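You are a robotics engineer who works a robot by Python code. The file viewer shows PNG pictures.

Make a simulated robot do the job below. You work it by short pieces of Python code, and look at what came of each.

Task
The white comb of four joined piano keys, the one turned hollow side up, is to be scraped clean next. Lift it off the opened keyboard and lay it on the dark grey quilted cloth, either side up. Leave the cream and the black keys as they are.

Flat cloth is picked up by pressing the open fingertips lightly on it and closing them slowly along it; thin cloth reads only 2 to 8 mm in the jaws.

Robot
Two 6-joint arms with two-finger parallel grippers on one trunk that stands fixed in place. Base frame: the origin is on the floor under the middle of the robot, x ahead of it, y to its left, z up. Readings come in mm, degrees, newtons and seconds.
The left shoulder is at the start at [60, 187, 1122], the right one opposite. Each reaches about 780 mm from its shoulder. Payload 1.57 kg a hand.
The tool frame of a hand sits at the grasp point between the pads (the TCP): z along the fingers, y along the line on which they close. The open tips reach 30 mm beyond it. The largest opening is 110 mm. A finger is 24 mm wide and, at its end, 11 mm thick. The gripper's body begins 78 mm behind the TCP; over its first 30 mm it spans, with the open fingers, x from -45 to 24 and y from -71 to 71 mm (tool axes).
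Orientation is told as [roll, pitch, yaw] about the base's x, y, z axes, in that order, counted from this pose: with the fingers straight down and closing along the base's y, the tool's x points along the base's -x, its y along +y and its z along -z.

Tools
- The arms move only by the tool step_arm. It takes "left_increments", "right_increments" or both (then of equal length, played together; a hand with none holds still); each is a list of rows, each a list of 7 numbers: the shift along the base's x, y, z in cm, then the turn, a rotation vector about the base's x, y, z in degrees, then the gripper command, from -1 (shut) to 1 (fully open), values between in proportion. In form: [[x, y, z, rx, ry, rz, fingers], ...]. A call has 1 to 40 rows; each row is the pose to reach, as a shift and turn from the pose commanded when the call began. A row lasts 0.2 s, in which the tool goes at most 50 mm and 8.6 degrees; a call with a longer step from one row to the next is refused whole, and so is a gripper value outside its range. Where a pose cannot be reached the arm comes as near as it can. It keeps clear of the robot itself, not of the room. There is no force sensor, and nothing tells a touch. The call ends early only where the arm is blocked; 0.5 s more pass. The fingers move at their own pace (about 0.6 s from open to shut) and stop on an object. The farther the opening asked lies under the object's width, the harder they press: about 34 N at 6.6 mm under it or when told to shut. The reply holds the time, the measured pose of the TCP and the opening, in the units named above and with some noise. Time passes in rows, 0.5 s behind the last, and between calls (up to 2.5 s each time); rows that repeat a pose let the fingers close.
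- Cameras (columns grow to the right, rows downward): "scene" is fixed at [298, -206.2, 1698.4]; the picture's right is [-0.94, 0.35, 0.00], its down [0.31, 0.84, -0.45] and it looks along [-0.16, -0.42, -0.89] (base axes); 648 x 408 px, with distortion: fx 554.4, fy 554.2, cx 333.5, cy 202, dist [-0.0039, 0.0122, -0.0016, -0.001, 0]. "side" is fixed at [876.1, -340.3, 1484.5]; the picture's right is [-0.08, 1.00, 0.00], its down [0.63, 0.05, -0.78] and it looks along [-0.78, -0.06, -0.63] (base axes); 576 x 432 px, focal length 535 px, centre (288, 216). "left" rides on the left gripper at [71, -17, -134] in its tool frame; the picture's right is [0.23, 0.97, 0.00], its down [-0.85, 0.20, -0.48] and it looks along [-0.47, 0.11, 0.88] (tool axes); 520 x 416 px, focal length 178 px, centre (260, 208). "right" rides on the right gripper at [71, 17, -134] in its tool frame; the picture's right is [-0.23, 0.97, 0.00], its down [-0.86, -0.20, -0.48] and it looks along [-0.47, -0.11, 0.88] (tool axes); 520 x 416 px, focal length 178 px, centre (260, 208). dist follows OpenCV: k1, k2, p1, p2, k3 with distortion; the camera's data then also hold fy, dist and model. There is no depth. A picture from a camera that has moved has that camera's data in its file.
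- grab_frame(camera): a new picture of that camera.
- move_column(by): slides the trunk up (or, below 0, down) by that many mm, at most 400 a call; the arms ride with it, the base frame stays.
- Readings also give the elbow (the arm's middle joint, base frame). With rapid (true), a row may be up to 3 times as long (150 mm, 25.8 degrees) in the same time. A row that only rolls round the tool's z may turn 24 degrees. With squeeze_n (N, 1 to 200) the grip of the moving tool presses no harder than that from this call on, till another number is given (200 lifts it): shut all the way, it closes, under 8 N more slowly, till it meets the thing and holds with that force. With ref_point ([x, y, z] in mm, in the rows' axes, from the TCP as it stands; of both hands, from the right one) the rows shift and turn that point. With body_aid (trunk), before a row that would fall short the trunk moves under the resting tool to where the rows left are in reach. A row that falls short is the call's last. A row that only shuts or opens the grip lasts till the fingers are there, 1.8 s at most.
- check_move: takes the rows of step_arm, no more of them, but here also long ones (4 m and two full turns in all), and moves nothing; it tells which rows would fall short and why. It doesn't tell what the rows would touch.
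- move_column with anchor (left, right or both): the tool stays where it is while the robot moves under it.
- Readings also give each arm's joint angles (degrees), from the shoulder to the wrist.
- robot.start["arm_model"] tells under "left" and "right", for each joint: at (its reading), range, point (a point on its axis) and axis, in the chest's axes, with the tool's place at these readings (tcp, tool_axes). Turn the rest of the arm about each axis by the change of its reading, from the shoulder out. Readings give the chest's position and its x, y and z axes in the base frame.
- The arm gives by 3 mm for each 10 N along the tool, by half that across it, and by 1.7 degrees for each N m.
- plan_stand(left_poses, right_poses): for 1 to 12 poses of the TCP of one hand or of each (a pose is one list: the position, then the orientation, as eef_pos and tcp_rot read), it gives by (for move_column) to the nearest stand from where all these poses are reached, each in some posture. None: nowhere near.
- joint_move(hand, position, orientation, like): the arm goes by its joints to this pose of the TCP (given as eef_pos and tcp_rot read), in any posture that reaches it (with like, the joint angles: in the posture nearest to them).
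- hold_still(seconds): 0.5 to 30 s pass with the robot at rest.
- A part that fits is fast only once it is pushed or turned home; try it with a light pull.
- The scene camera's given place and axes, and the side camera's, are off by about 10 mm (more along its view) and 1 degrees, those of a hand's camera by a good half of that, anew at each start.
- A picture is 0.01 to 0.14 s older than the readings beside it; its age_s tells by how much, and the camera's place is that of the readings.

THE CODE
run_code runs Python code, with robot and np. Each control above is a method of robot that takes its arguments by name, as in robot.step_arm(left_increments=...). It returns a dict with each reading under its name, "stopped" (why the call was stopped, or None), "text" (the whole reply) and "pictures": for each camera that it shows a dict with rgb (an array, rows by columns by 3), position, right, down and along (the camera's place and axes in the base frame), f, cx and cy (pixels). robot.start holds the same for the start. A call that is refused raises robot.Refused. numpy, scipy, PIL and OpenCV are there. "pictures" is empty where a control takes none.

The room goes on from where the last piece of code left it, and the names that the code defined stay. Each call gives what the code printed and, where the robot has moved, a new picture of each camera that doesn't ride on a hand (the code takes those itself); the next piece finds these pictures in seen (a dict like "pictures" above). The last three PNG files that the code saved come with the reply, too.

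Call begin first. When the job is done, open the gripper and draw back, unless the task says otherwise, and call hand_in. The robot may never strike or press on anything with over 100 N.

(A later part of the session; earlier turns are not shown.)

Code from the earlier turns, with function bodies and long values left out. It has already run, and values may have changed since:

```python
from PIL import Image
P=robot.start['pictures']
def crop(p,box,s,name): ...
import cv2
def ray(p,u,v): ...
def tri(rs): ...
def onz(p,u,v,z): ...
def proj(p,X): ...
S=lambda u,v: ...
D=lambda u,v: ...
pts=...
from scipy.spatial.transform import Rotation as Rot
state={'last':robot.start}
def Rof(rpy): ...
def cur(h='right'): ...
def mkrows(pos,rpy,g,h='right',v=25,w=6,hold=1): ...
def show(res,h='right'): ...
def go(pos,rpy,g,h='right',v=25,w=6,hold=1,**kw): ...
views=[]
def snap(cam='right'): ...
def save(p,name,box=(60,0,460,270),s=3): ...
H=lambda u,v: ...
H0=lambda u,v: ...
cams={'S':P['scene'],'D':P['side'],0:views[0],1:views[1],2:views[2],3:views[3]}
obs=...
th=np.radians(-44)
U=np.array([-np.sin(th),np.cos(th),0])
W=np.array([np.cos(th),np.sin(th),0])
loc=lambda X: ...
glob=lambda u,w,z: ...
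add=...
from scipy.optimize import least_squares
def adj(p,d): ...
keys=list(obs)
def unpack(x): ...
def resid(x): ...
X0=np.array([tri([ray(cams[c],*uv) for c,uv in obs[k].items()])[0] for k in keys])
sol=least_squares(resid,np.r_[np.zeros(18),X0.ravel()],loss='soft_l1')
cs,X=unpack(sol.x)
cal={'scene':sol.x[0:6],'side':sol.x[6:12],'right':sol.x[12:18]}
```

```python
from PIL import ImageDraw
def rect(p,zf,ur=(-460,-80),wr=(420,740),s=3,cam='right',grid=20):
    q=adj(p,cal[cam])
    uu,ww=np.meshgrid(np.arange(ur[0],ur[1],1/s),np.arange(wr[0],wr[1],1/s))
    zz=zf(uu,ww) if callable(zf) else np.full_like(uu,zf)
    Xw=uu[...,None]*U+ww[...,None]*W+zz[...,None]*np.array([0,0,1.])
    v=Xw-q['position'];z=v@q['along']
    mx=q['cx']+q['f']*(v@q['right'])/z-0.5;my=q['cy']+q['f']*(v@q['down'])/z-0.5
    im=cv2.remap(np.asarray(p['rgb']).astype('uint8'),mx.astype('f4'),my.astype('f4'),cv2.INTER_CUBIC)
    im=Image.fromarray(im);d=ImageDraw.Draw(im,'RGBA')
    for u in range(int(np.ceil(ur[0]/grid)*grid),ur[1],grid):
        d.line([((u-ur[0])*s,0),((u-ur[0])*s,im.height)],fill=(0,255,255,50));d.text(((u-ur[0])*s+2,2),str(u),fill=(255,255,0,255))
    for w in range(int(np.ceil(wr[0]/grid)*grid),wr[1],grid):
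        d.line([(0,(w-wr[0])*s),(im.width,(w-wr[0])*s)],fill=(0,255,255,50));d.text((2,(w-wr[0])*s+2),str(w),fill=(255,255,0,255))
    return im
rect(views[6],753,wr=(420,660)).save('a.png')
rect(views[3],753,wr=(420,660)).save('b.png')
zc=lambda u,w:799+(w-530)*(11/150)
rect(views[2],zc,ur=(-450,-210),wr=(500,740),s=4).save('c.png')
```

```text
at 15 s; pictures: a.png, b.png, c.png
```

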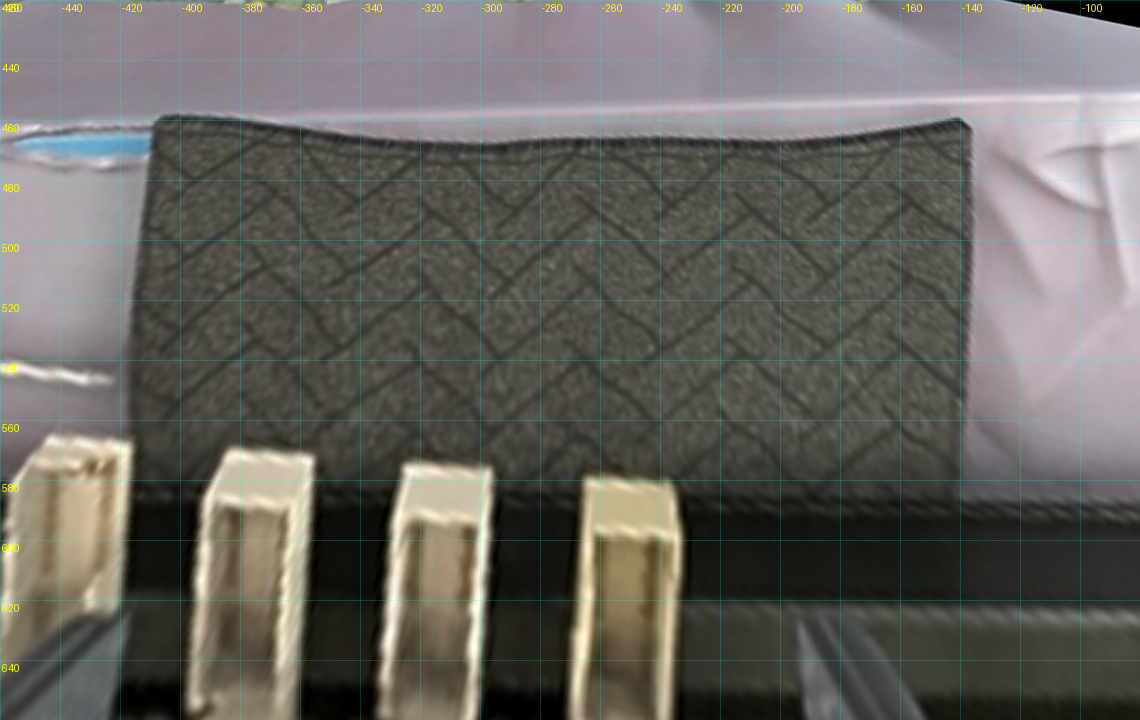

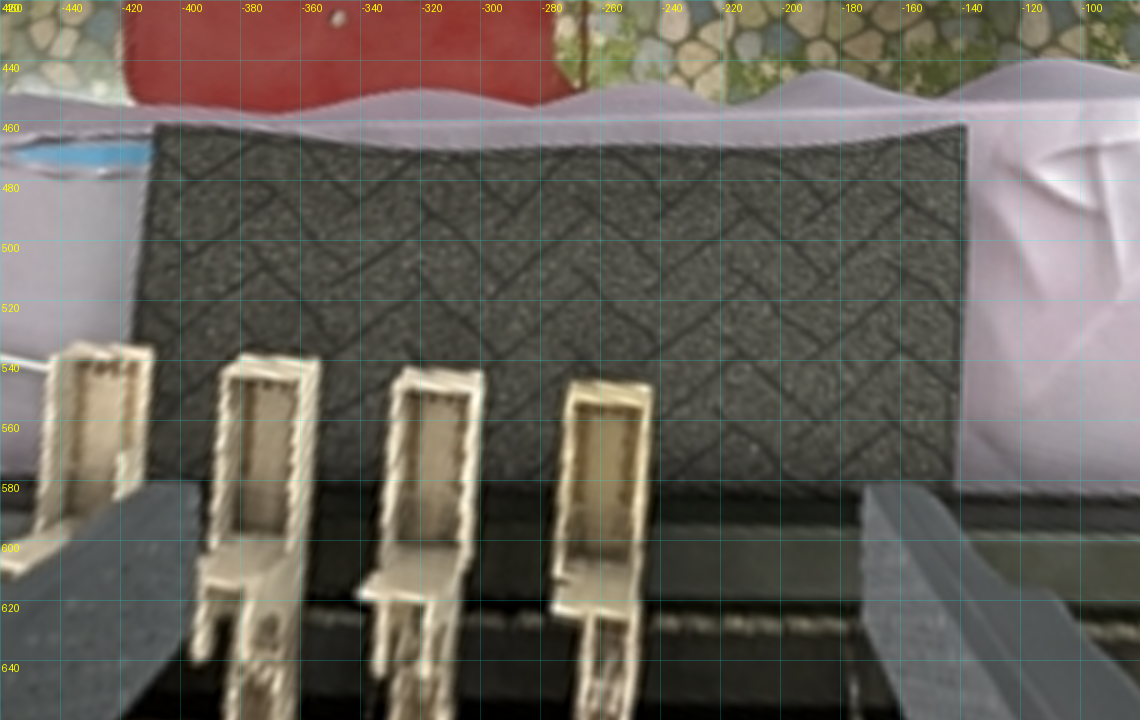

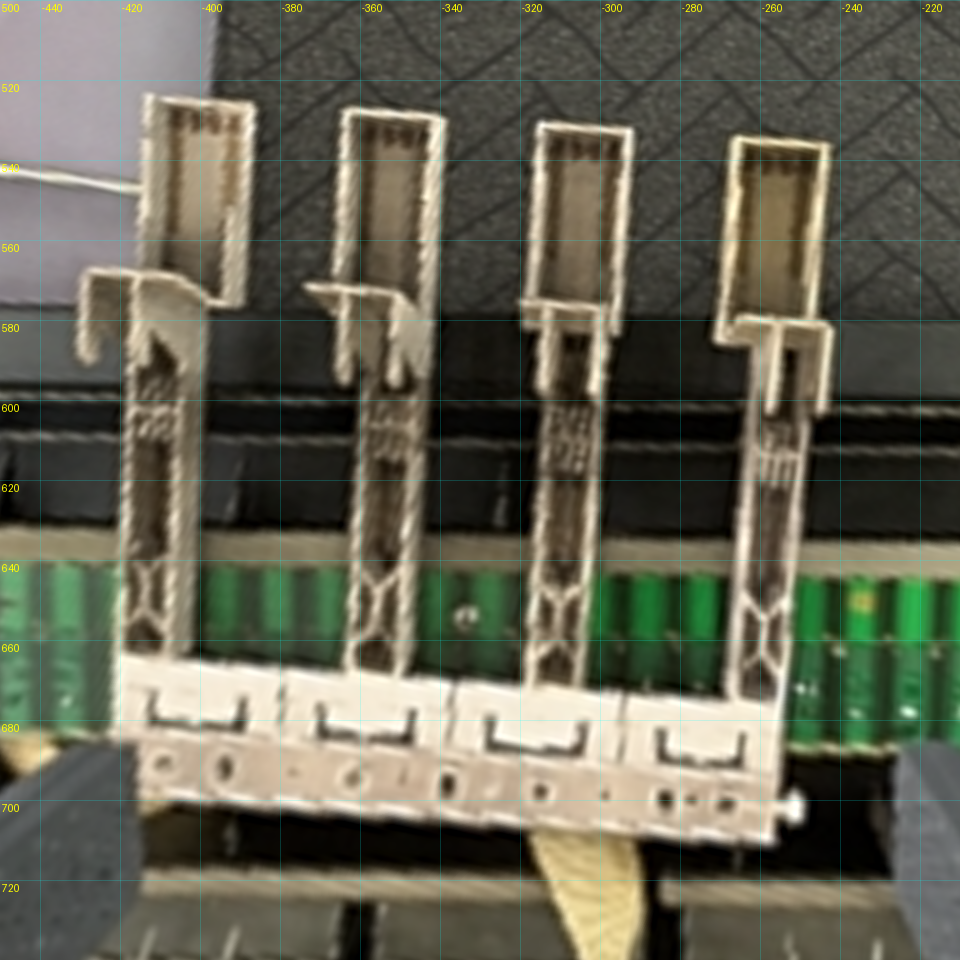

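```python
go(glob(-300,560,930),[0,0,-44],1)
rows=mkrows(glob(-260,600,930),[0,0,-134],1);print(robot.check_move(right_increments=rows)['text'])
go(glob(-260,600,930),[0,0,-134],1); save(snap(),'a.png')
rows=mkrows(glob(-215,610,885),[0,-32,-134],1);print(robot.check_move(right_increments=rows)['text'])
```

```text
t 16.4 [196.1, -604.7, 929.9] [-0.4, 0.0, -43.8] open 110.1 J [71.9, 43.0, 0.0, 86.3, -0.4, 50.4, -27.8] stopped None
every row is in reach
t 20.1 [250.0, -605.3, 930.7] [0.1, -0.2, -134.2] open 110.1 J [65.4, 46.9, 0.0, 78.6, -0.1, 54.2, 68.7] stopped None
every row is in reach
at 20 s; pictures: scene, side, a.png
```

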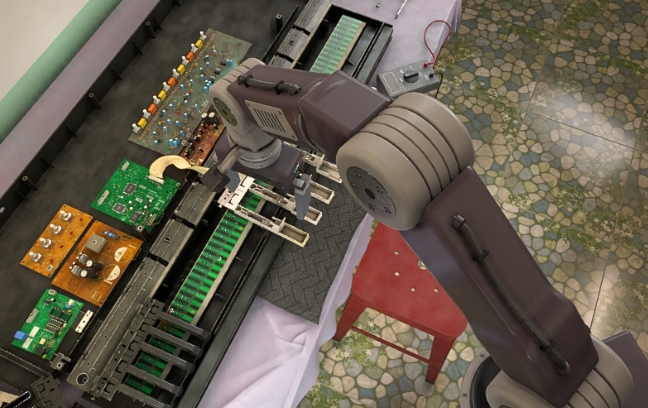

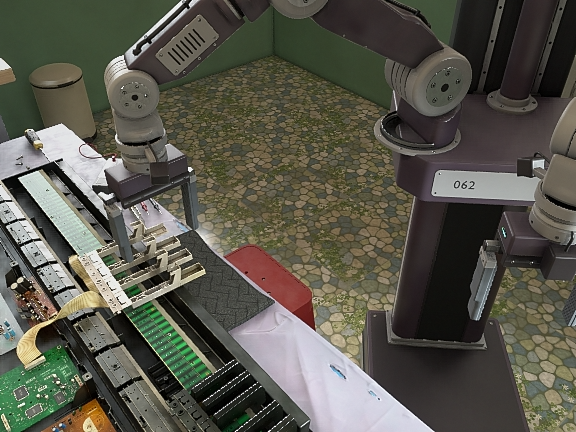

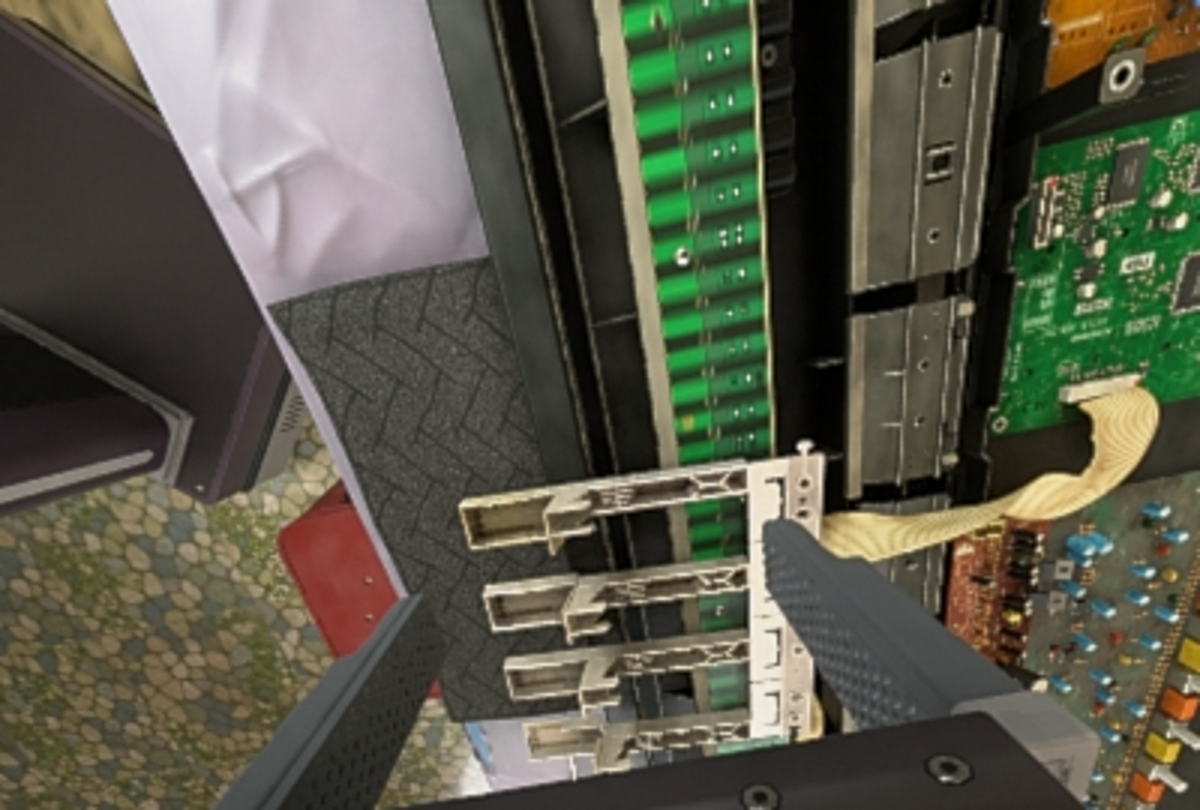

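```python
go(glob(-215,610,875),[0,-35,-134],1); p=snap(); save(p,'a.png',box=(150,90,370,250),s=6)
def rectv(p,O,A,B,ar,br,s=5,cam='right',grid=10):
    q=adj(p,cal[cam])
    aa,bb=np.meshgrid(np.arange(ar[0],ar[1],1/s),np.arange(br[1],br[0],-1/s))
    Xw=O+aa[...,None]*A+bb[...,None]*B
    v=Xw-q['position'];z=v@q['along']
    mx=q['cx']+q['f']*(v@q['right'])/z-0.5;my=q['cy']+q['f']*(v@q['down'])/z-0.5
    im=Image.fromarray(cv2.remap(np.asarray(p['rgb']).astype('uint8'),mx.astype('f4'),my.astype('f4'),cv2.INTER_CUBIC));d=ImageDraw.Draw(im,'RGBA')
    for a in range(int(np.ceil(ar[0]/grid)*grid),ar[1],grid):
        d.line([((a-ar[0])*s,0),((a-ar[0])*s,im.height)],fill=(0,255,255,50));d.text(((a-ar[0])*s+2,2),str(a),fill=(255,255,0,255))
    for b in range(int(np.ceil(br[0]/grid)*grid),br[1],grid):
        d.line([(0,(br[1]-b)*s),(im.width,(br[1]-b)*s)],fill=(0,255,255,50));d.text((2,(br[1]-b)*s+2),str(b),fill=(255,255,0,255))
    return im
ang=np.radians(4.2)
Aa=np.cos(ang)*U+np.sin(ang)*W;Bb=-np.sin(ang)*U+np.cos(ang)*W;Z=np.array([0,0,1.])
O4=glob(-243,536,0)
rectv(p,O4,Bb,Z,(-20,200),(760,860)).save('b.png')
rectv(P['side'],O4,Bb,Z,(-20,200),(760,860),cam='side').save('c.png')
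```

```text
t 21.9 [290.0, -579.0, 872.4] [0.0, -35.1, -133.9] open 110.1 J [41.6, 56.5, 0.0, 86.0, -48.1, 50.6, 128.2] stopped None
at 22 s; pictures: scene, side, a.png, b.png, c.png
```

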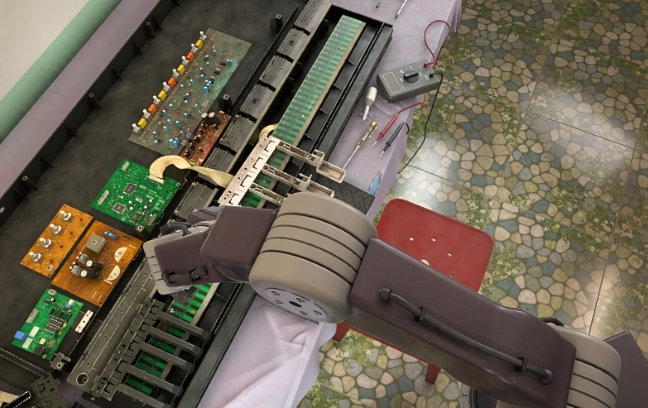

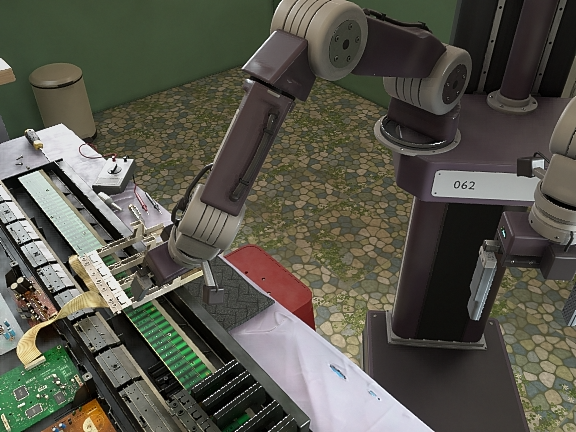

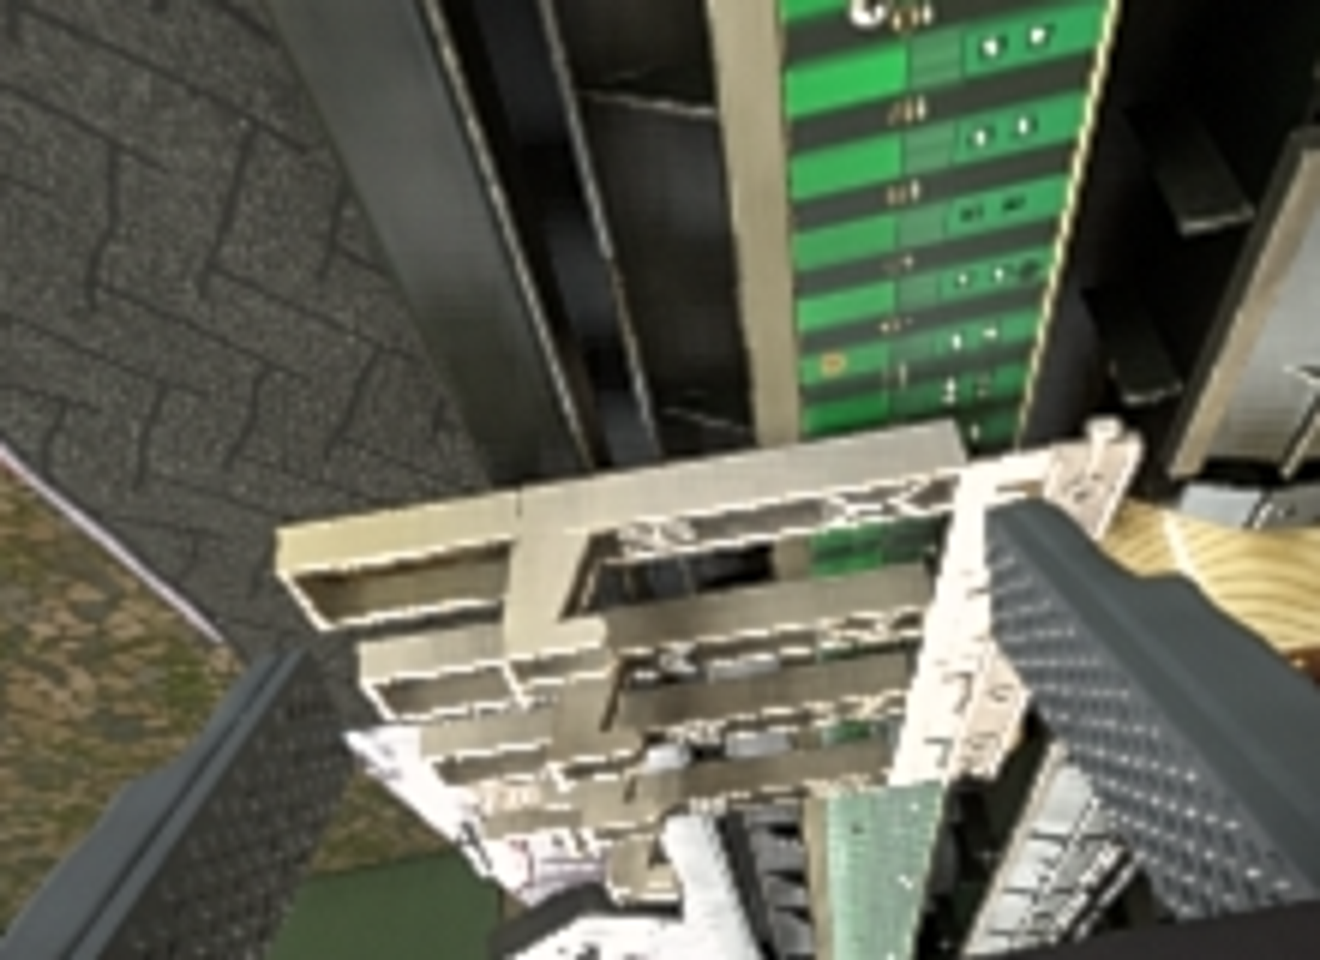

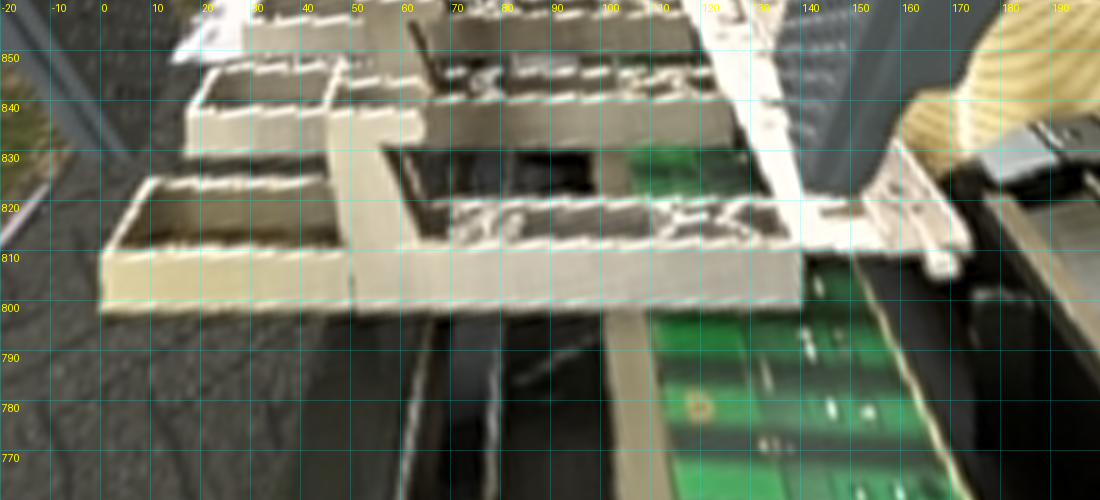

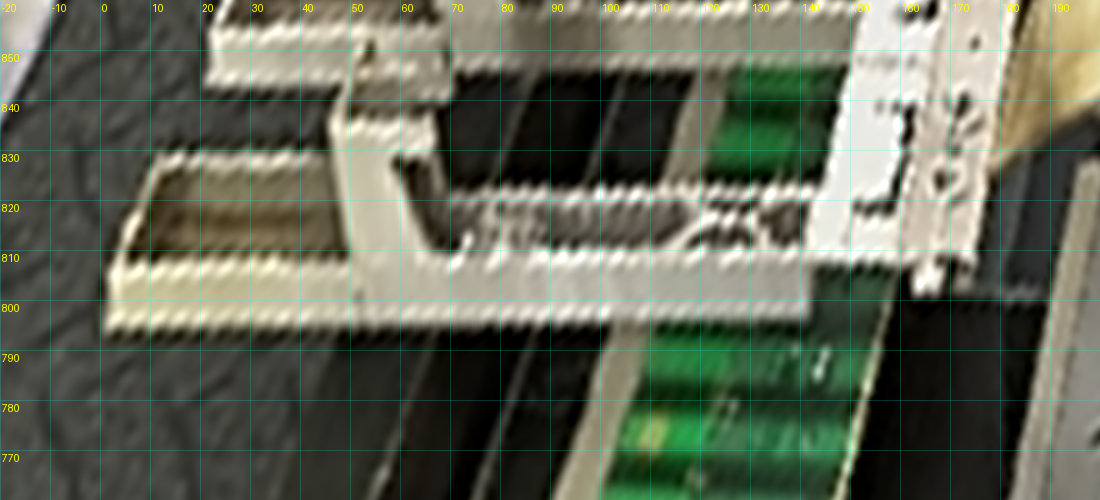

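```python
go(glob(-260,600,930),[0,0,-134],1)
go(glob(-333,618,930),[0,0,-48.2],0.46)
p=snap()
save(p,'a.png')
rect(views[2],810.5,ur=(-450,-210),wr=(500,740),s=4,grid=10).save('b.png')
rect(p,810.5,ur=(-450,-210),wr=(500,740),s=4,grid=10).save('c.png')
```

```text
t 23.7 [249.8, -601.2, 933.1] [0.3, 0.0, -134.1] open 110.1 J [65.4, 46.1, 0.0, 79.7, 0.2, 53.8, 68.6] stopped None
t 27.1 [214.6, -670.6, 928.6] [0.1, 0.1, -47.9] open 80.2 J [72.3, 58.3, 0.0, 55.4, -0.1, 66.4, -24.4] stopped None
at 27 s; pictures: scene, side, a.png, b.png, c.png
```

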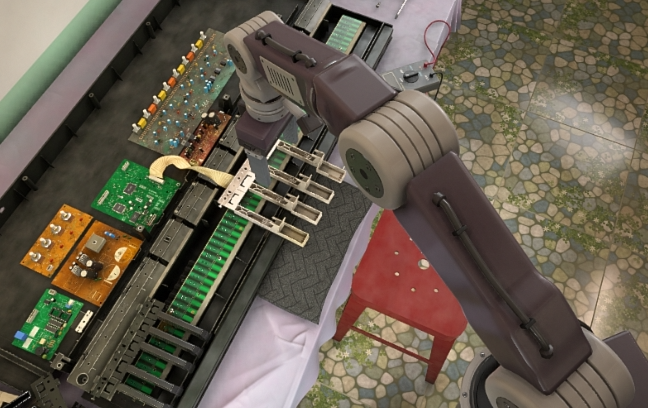

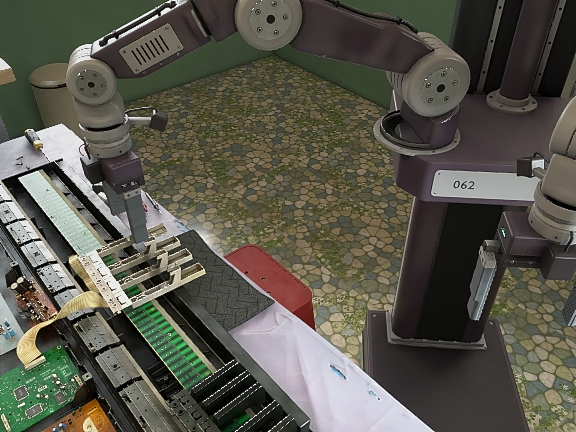

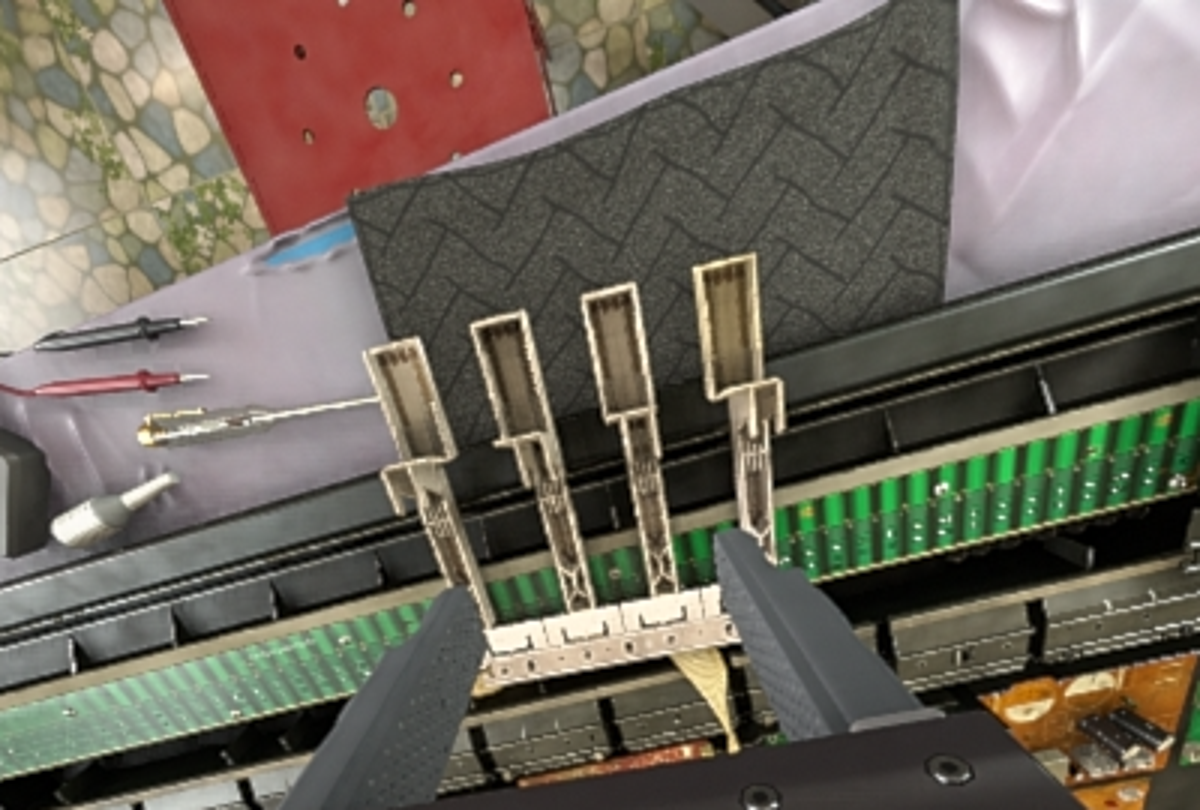

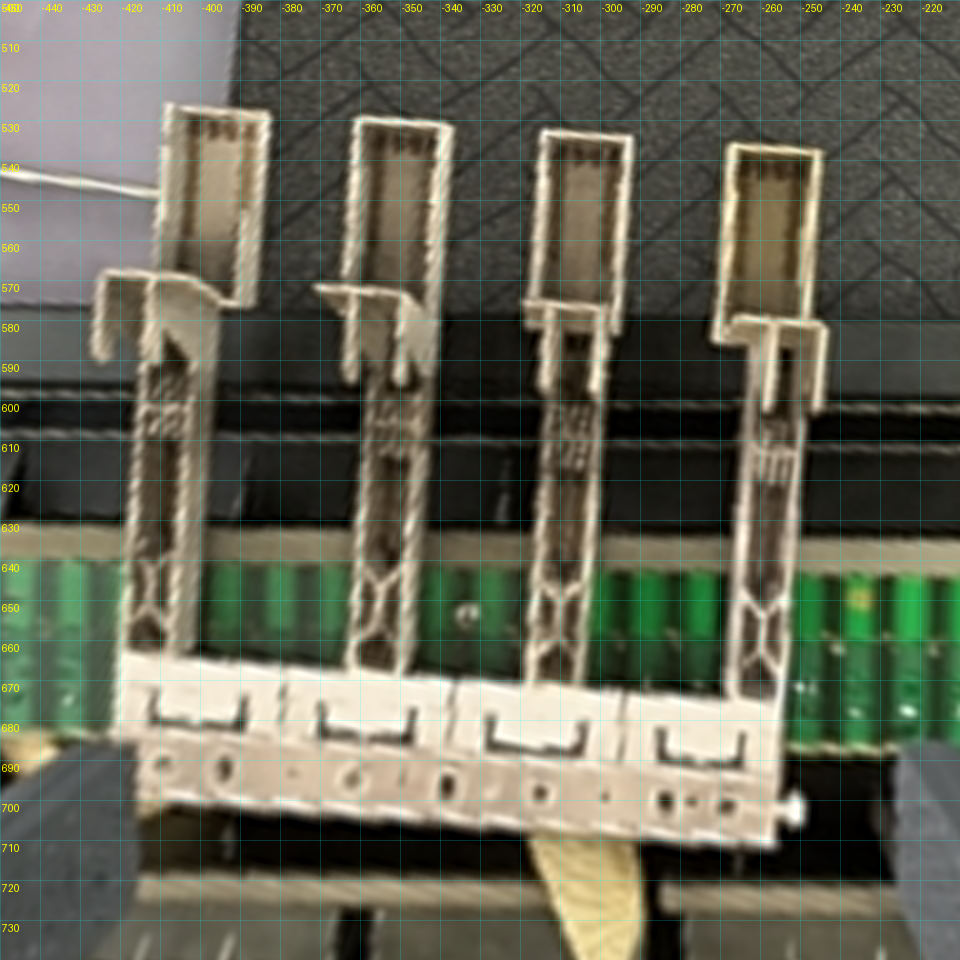

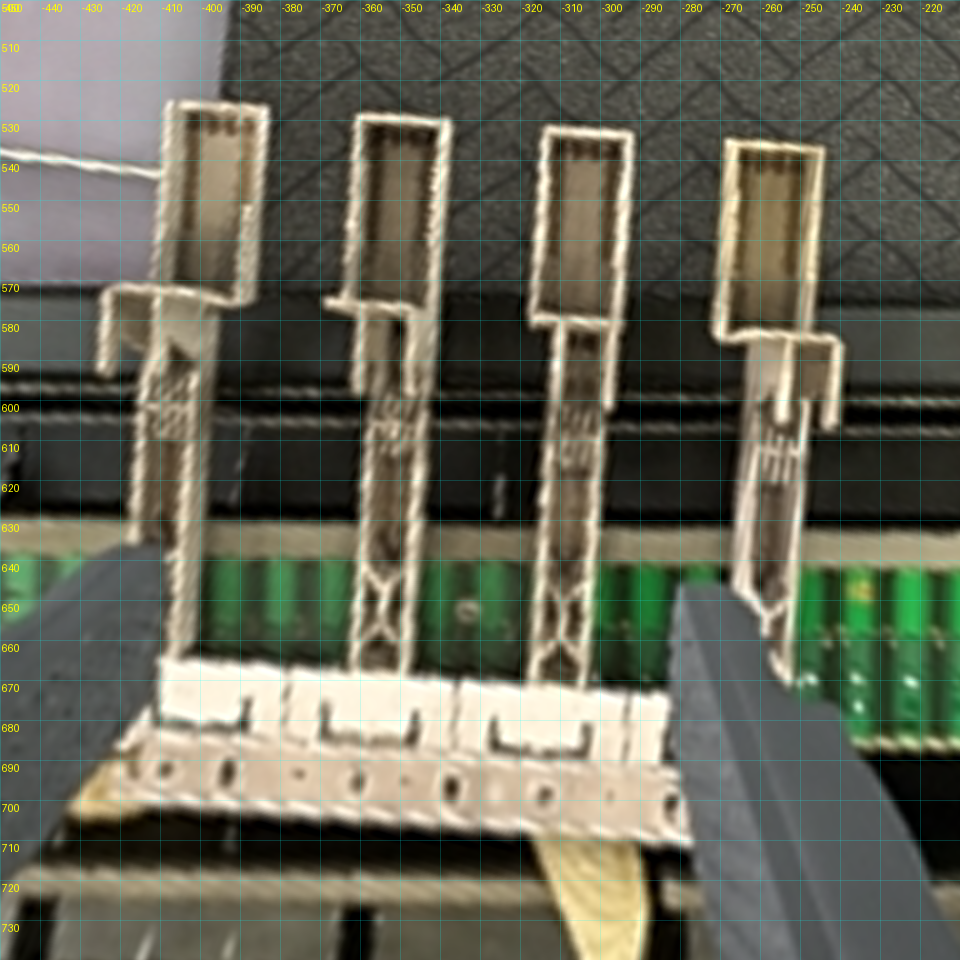

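```python
go(glob(-331,619,880),[0,0,-48.2],0.46,v=15)
print(loc(cur()[0]))
go(glob(-331,619,848),[0,0,-48.2],0.46,v=10,hold=2)
print(loc(cur()[0]))
p=snap();save(p,'a.png')
rect(p,810.5,ur=(-450,-210),wr=(500,740),s=4,grid=10).save('b.png')
q=snap('side');crop(q,(60,170,240,330),6,'c.png')
```

```text
t 28.2 [214.8, -667.5, 879.9] [-0.4, 0.2, -48.5] open 80.2 J [72.0, 62.5, 0.0, 58.3, -0.5, 59.0, -23.2] stopped None
[-330.9  618.2  879.9]
t 29.5 [214.7, -667.3, 847.3] [-0.2, -0.3, -48.0] open 80.2 J [72.1, 66.3, 0.0, 58.1, -0.1, 55.3, -24.1] stopped None
[-330.9  618.   847.3]
at 30 s; pictures: scene, side, a.png, b.png, c.png
```

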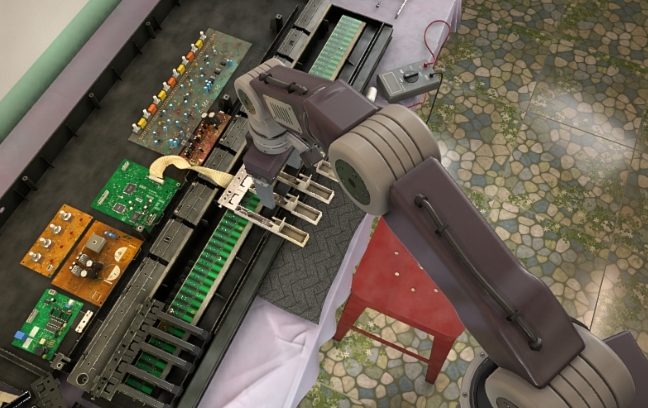

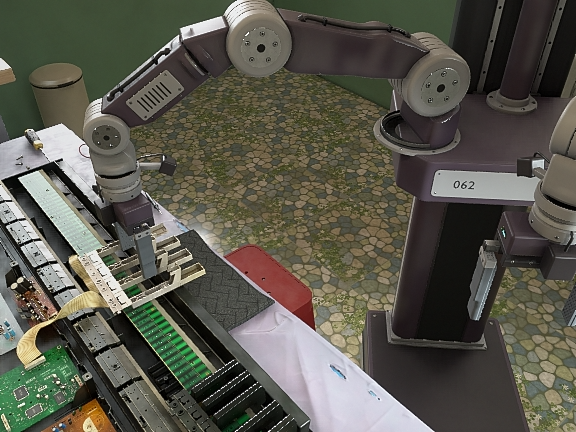

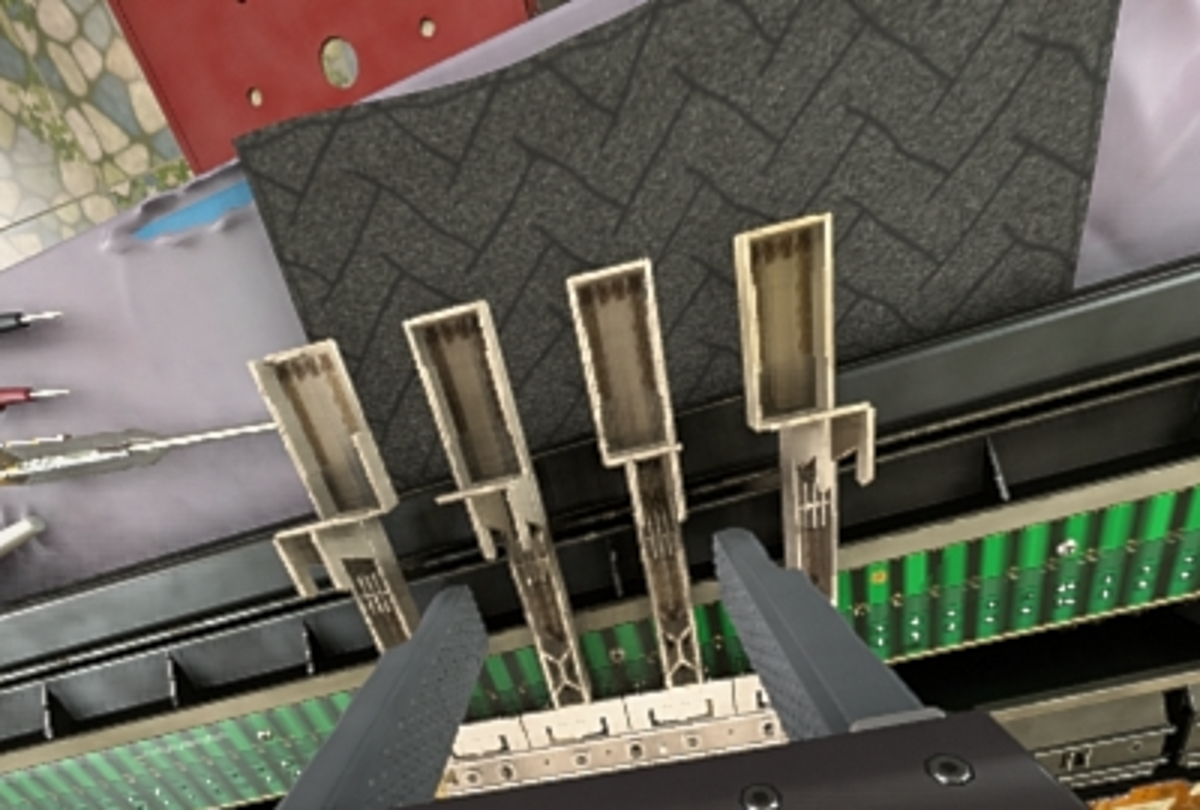

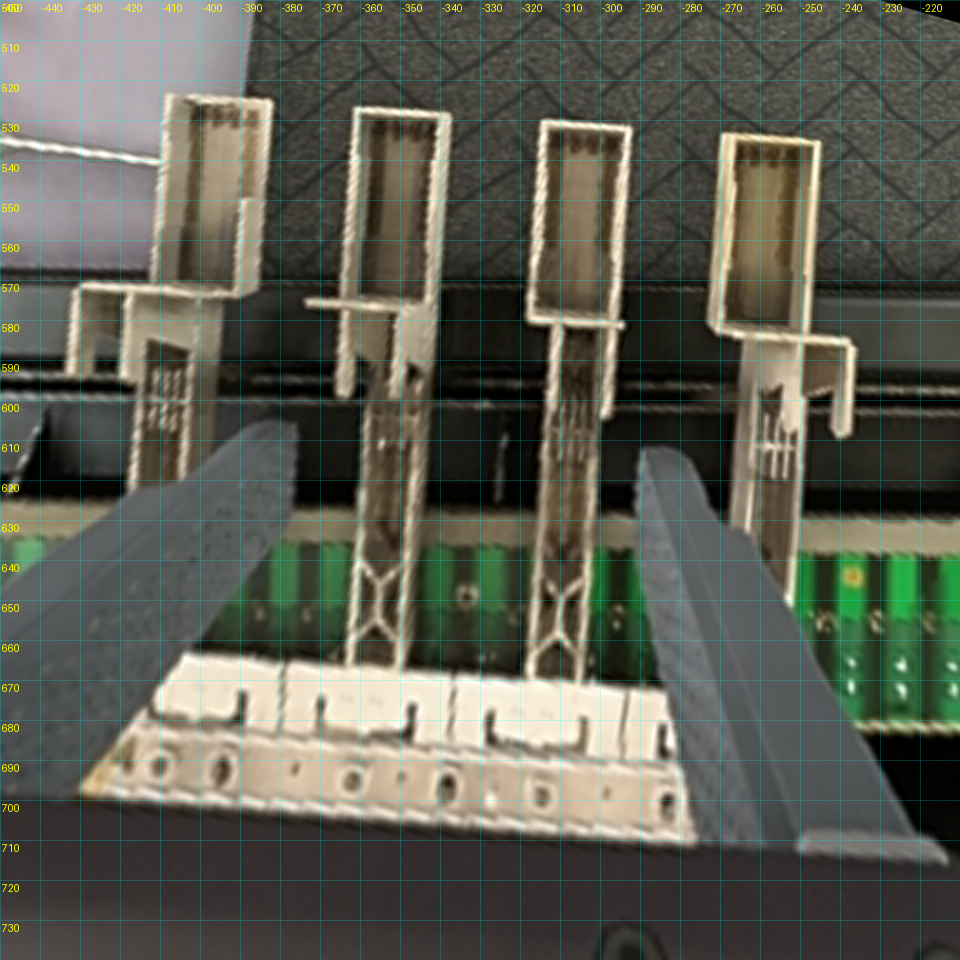

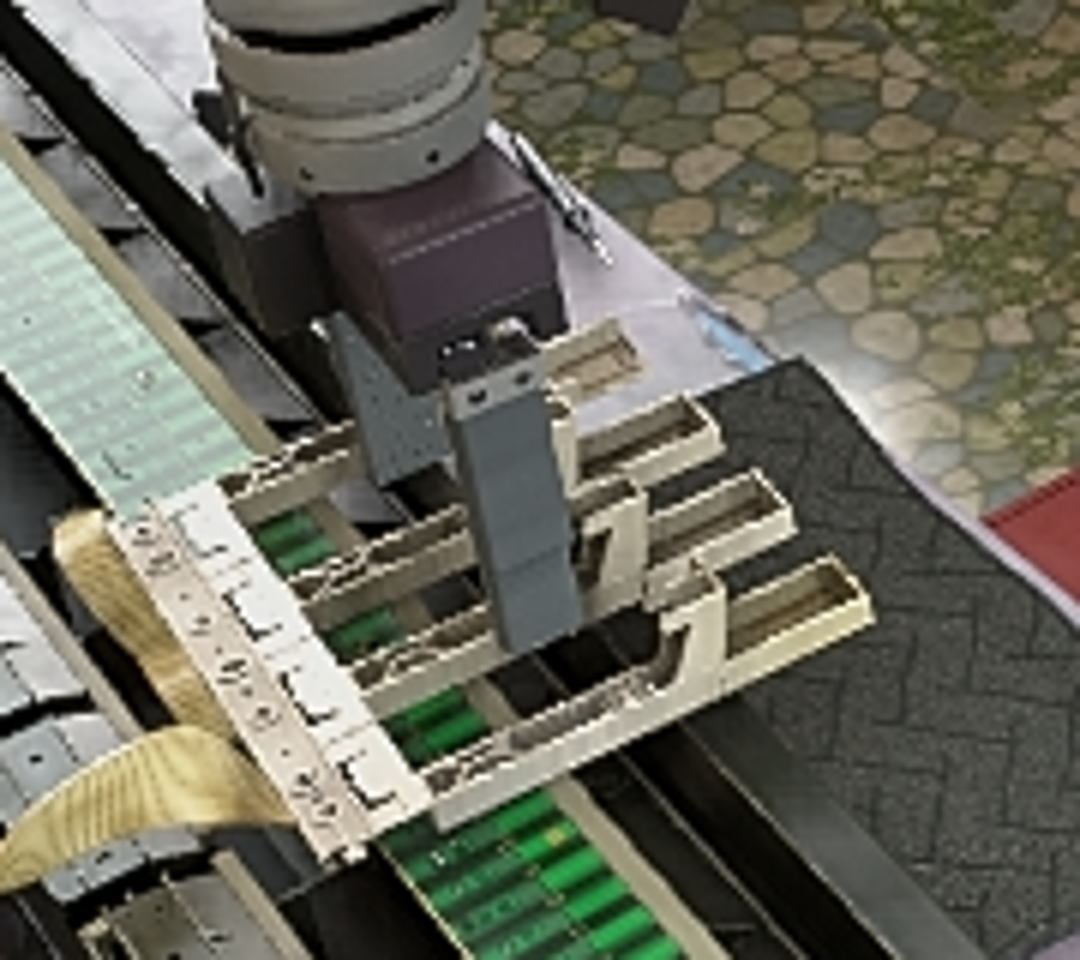

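```python
T=cur()[0];qs=adj(q,cal['side'])
for sb in (12,-12):
    for da in (51,48): print((proj(qs,T+Aa*da+Bb*sb-30*Z)-[60,170])*6)
go(glob(-330,618,831),[0,0,-48.2],0.46,v=5,hold=2)
print(loc(cur()[0]))
p=snap();save(p,'a.png')
rect(p,810.5,ur=(-450,-210),wr=(500,740),s=4,grid=10).save('b.png')
q=snap('side');crop(q,(60,170,240,330),6,'c.png')
```

```text
[515.6 654. ]
[511.  648.1]
[591.  618.2]
[586.4 612.4]
t 30.8 [215.5, -667.9, 831.0] [0.3, 0.1, -48.0] open 80.2 J [72.1, 68.8, 0.0, 56.3, 0.2, 55.0, -24.3] stopped None
[-330.7  619.   831. ]
at 31 s; pictures: scene, side, a.png, b.png, c.png
```

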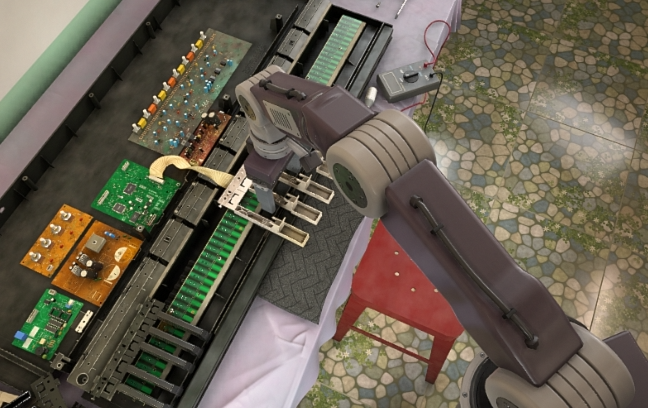

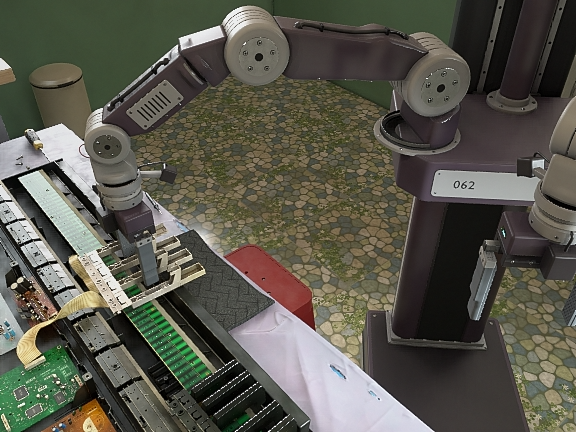

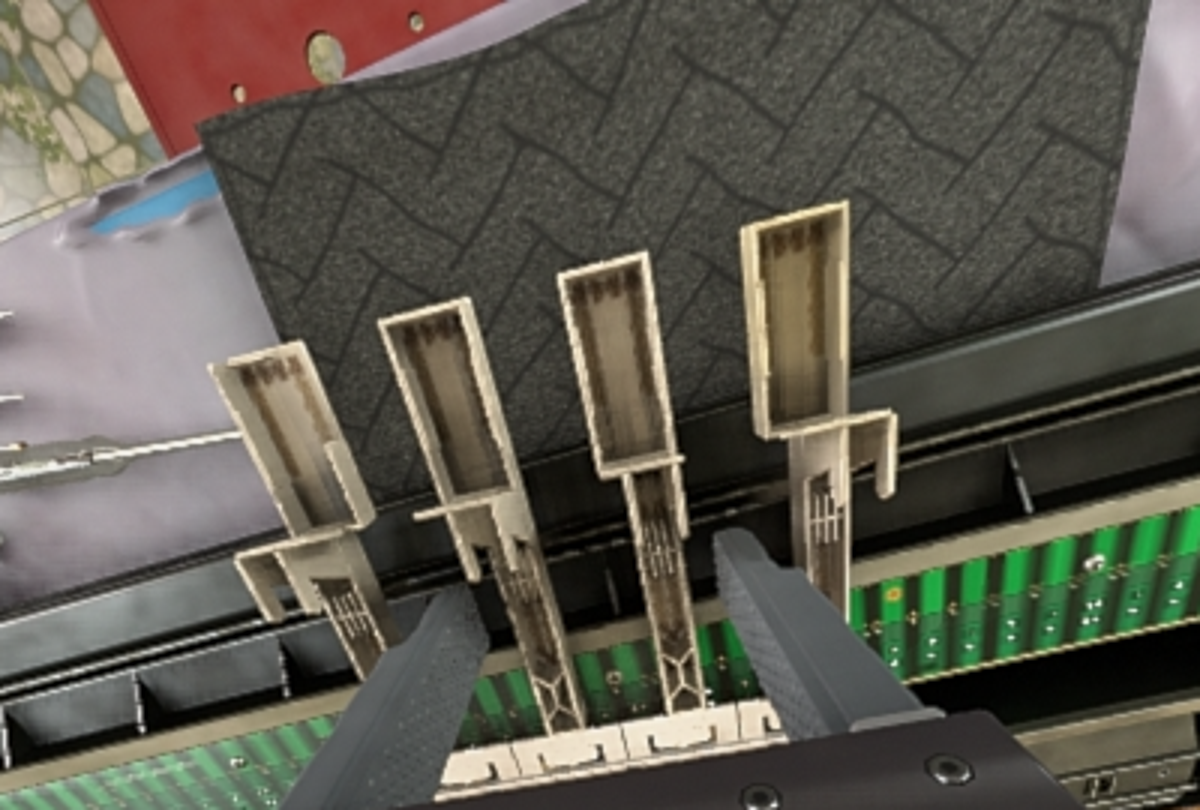

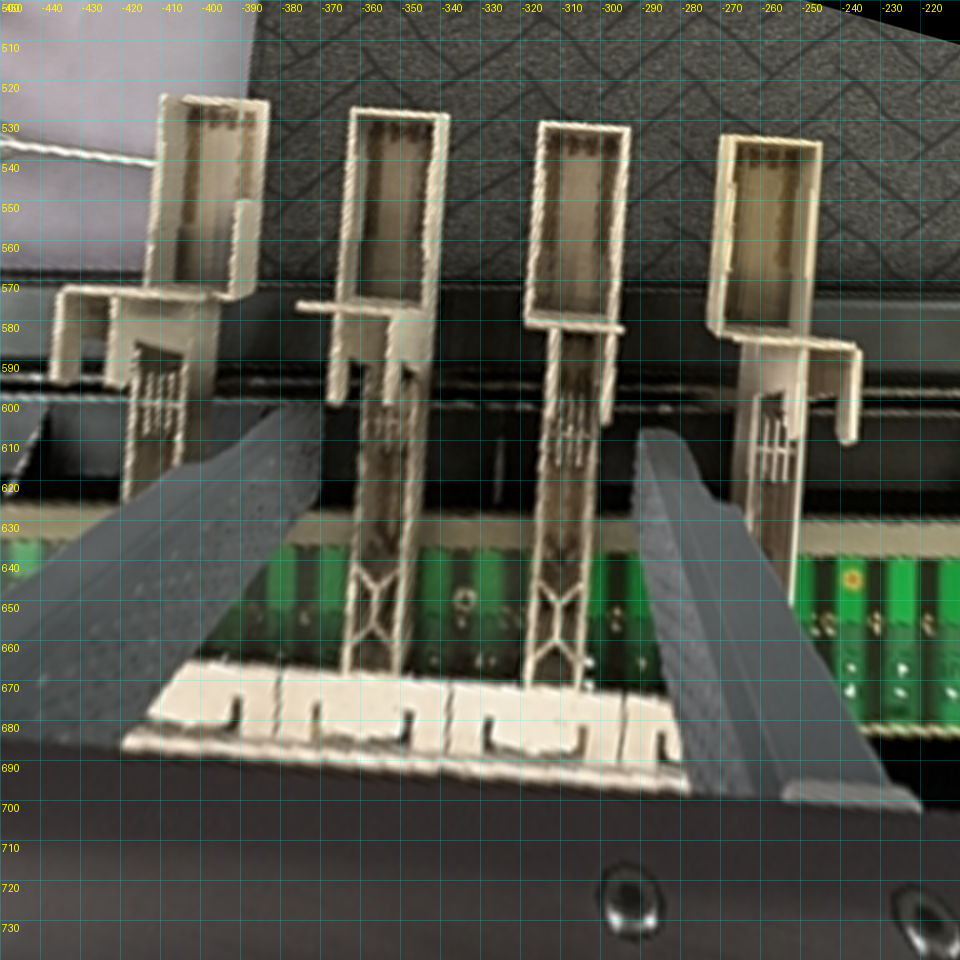

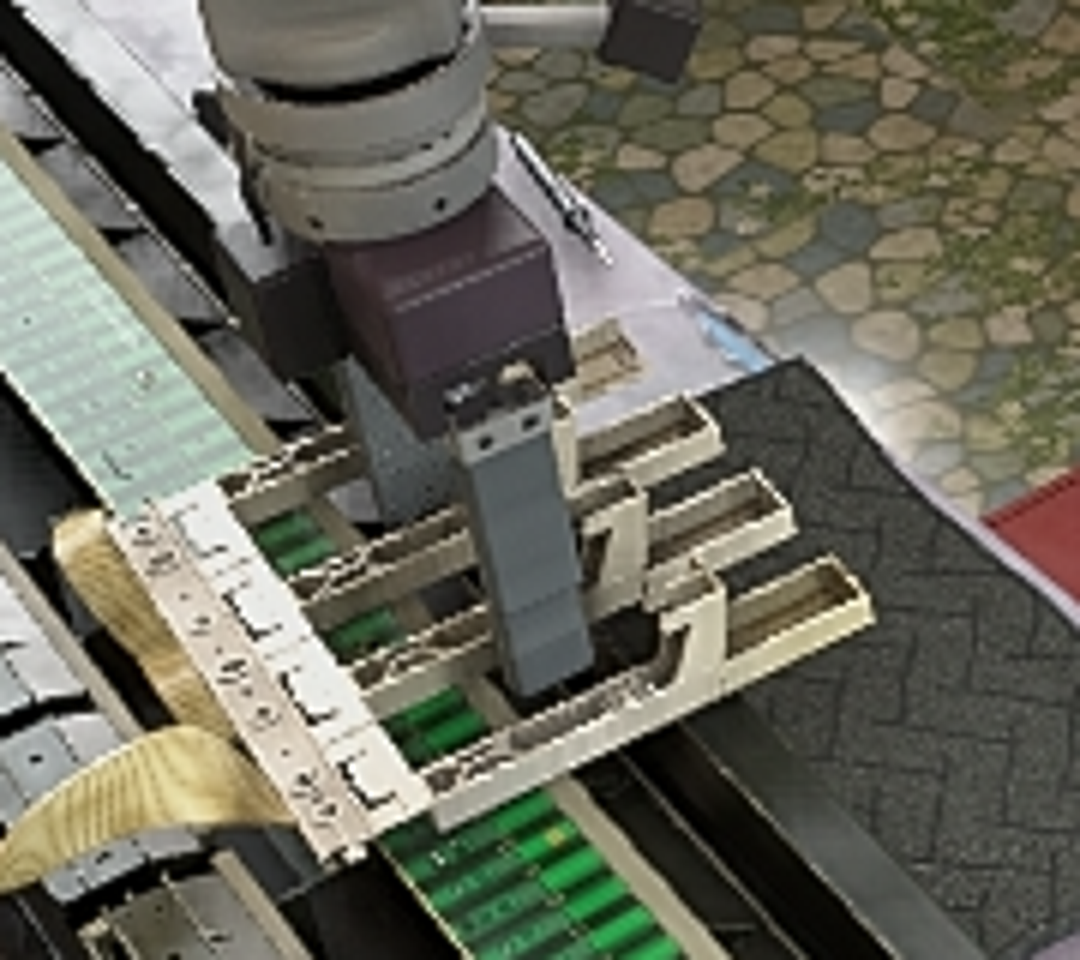

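```python
def rel(d,g,n=3,hold=2,rv=(0,0,0),**kw):
    d=np.array(d,float);rv=np.array(rv,float)
    rows=[[float(x) for x in list(d*i/n/10)+list(rv*i/n)+[g]] for i in range(1,n+1)]
    rows+=[rows[-1]]*hold
    res=robot.step_arm(right_increments=rows,**kw);state['last']=res;show(res);print('loc',loc(cur()[0]));return res
rel([0,0,-1.5],0.46,n=1,hold=1)
rel([0,0,0],-1,n=1,hold=5,squeeze_n=15)
zgrip=cur()[0][2]
pg=snap();save(pg,'a.png')
if 50<state['last']['right_opening']<64:
    rel([0,0,20],-1,n=5)
    p=snap();save(p,'b.png')
    q=snap('side');crop(q,(60,170,240,330),6,'c.png')
```

```text
t 31.3 [216.1, -667.6, 830.6] [0.3, 0.1, -48.0] open 80.2 J [72.1, 68.9, 0.0, 56.4, 0.2, 54.8, -24.2] stopped None
loc [-330.1  619.2  830.6]
t 34.1 [216.0, -667.9, 830.2] [0.5, 0.1, -48.5] open 57.3 J [72.2, 69.1, 0.0, 56.0, 0.5, 55.0, -24.1] stopped None
loc [-330.4  619.3  830.2]
t 35.6 [215.3, -668.3, 850.8] [0.6, 0.1, -48.5] open 57.3 J [72.3, 66.6, 0.0, 56.6, 0.6, 57.0, -24.2] stopped None
loc [-331.2  619.1  850.8]
at 36 s; pictures: scene, side, a.png, b.png, c.png
```

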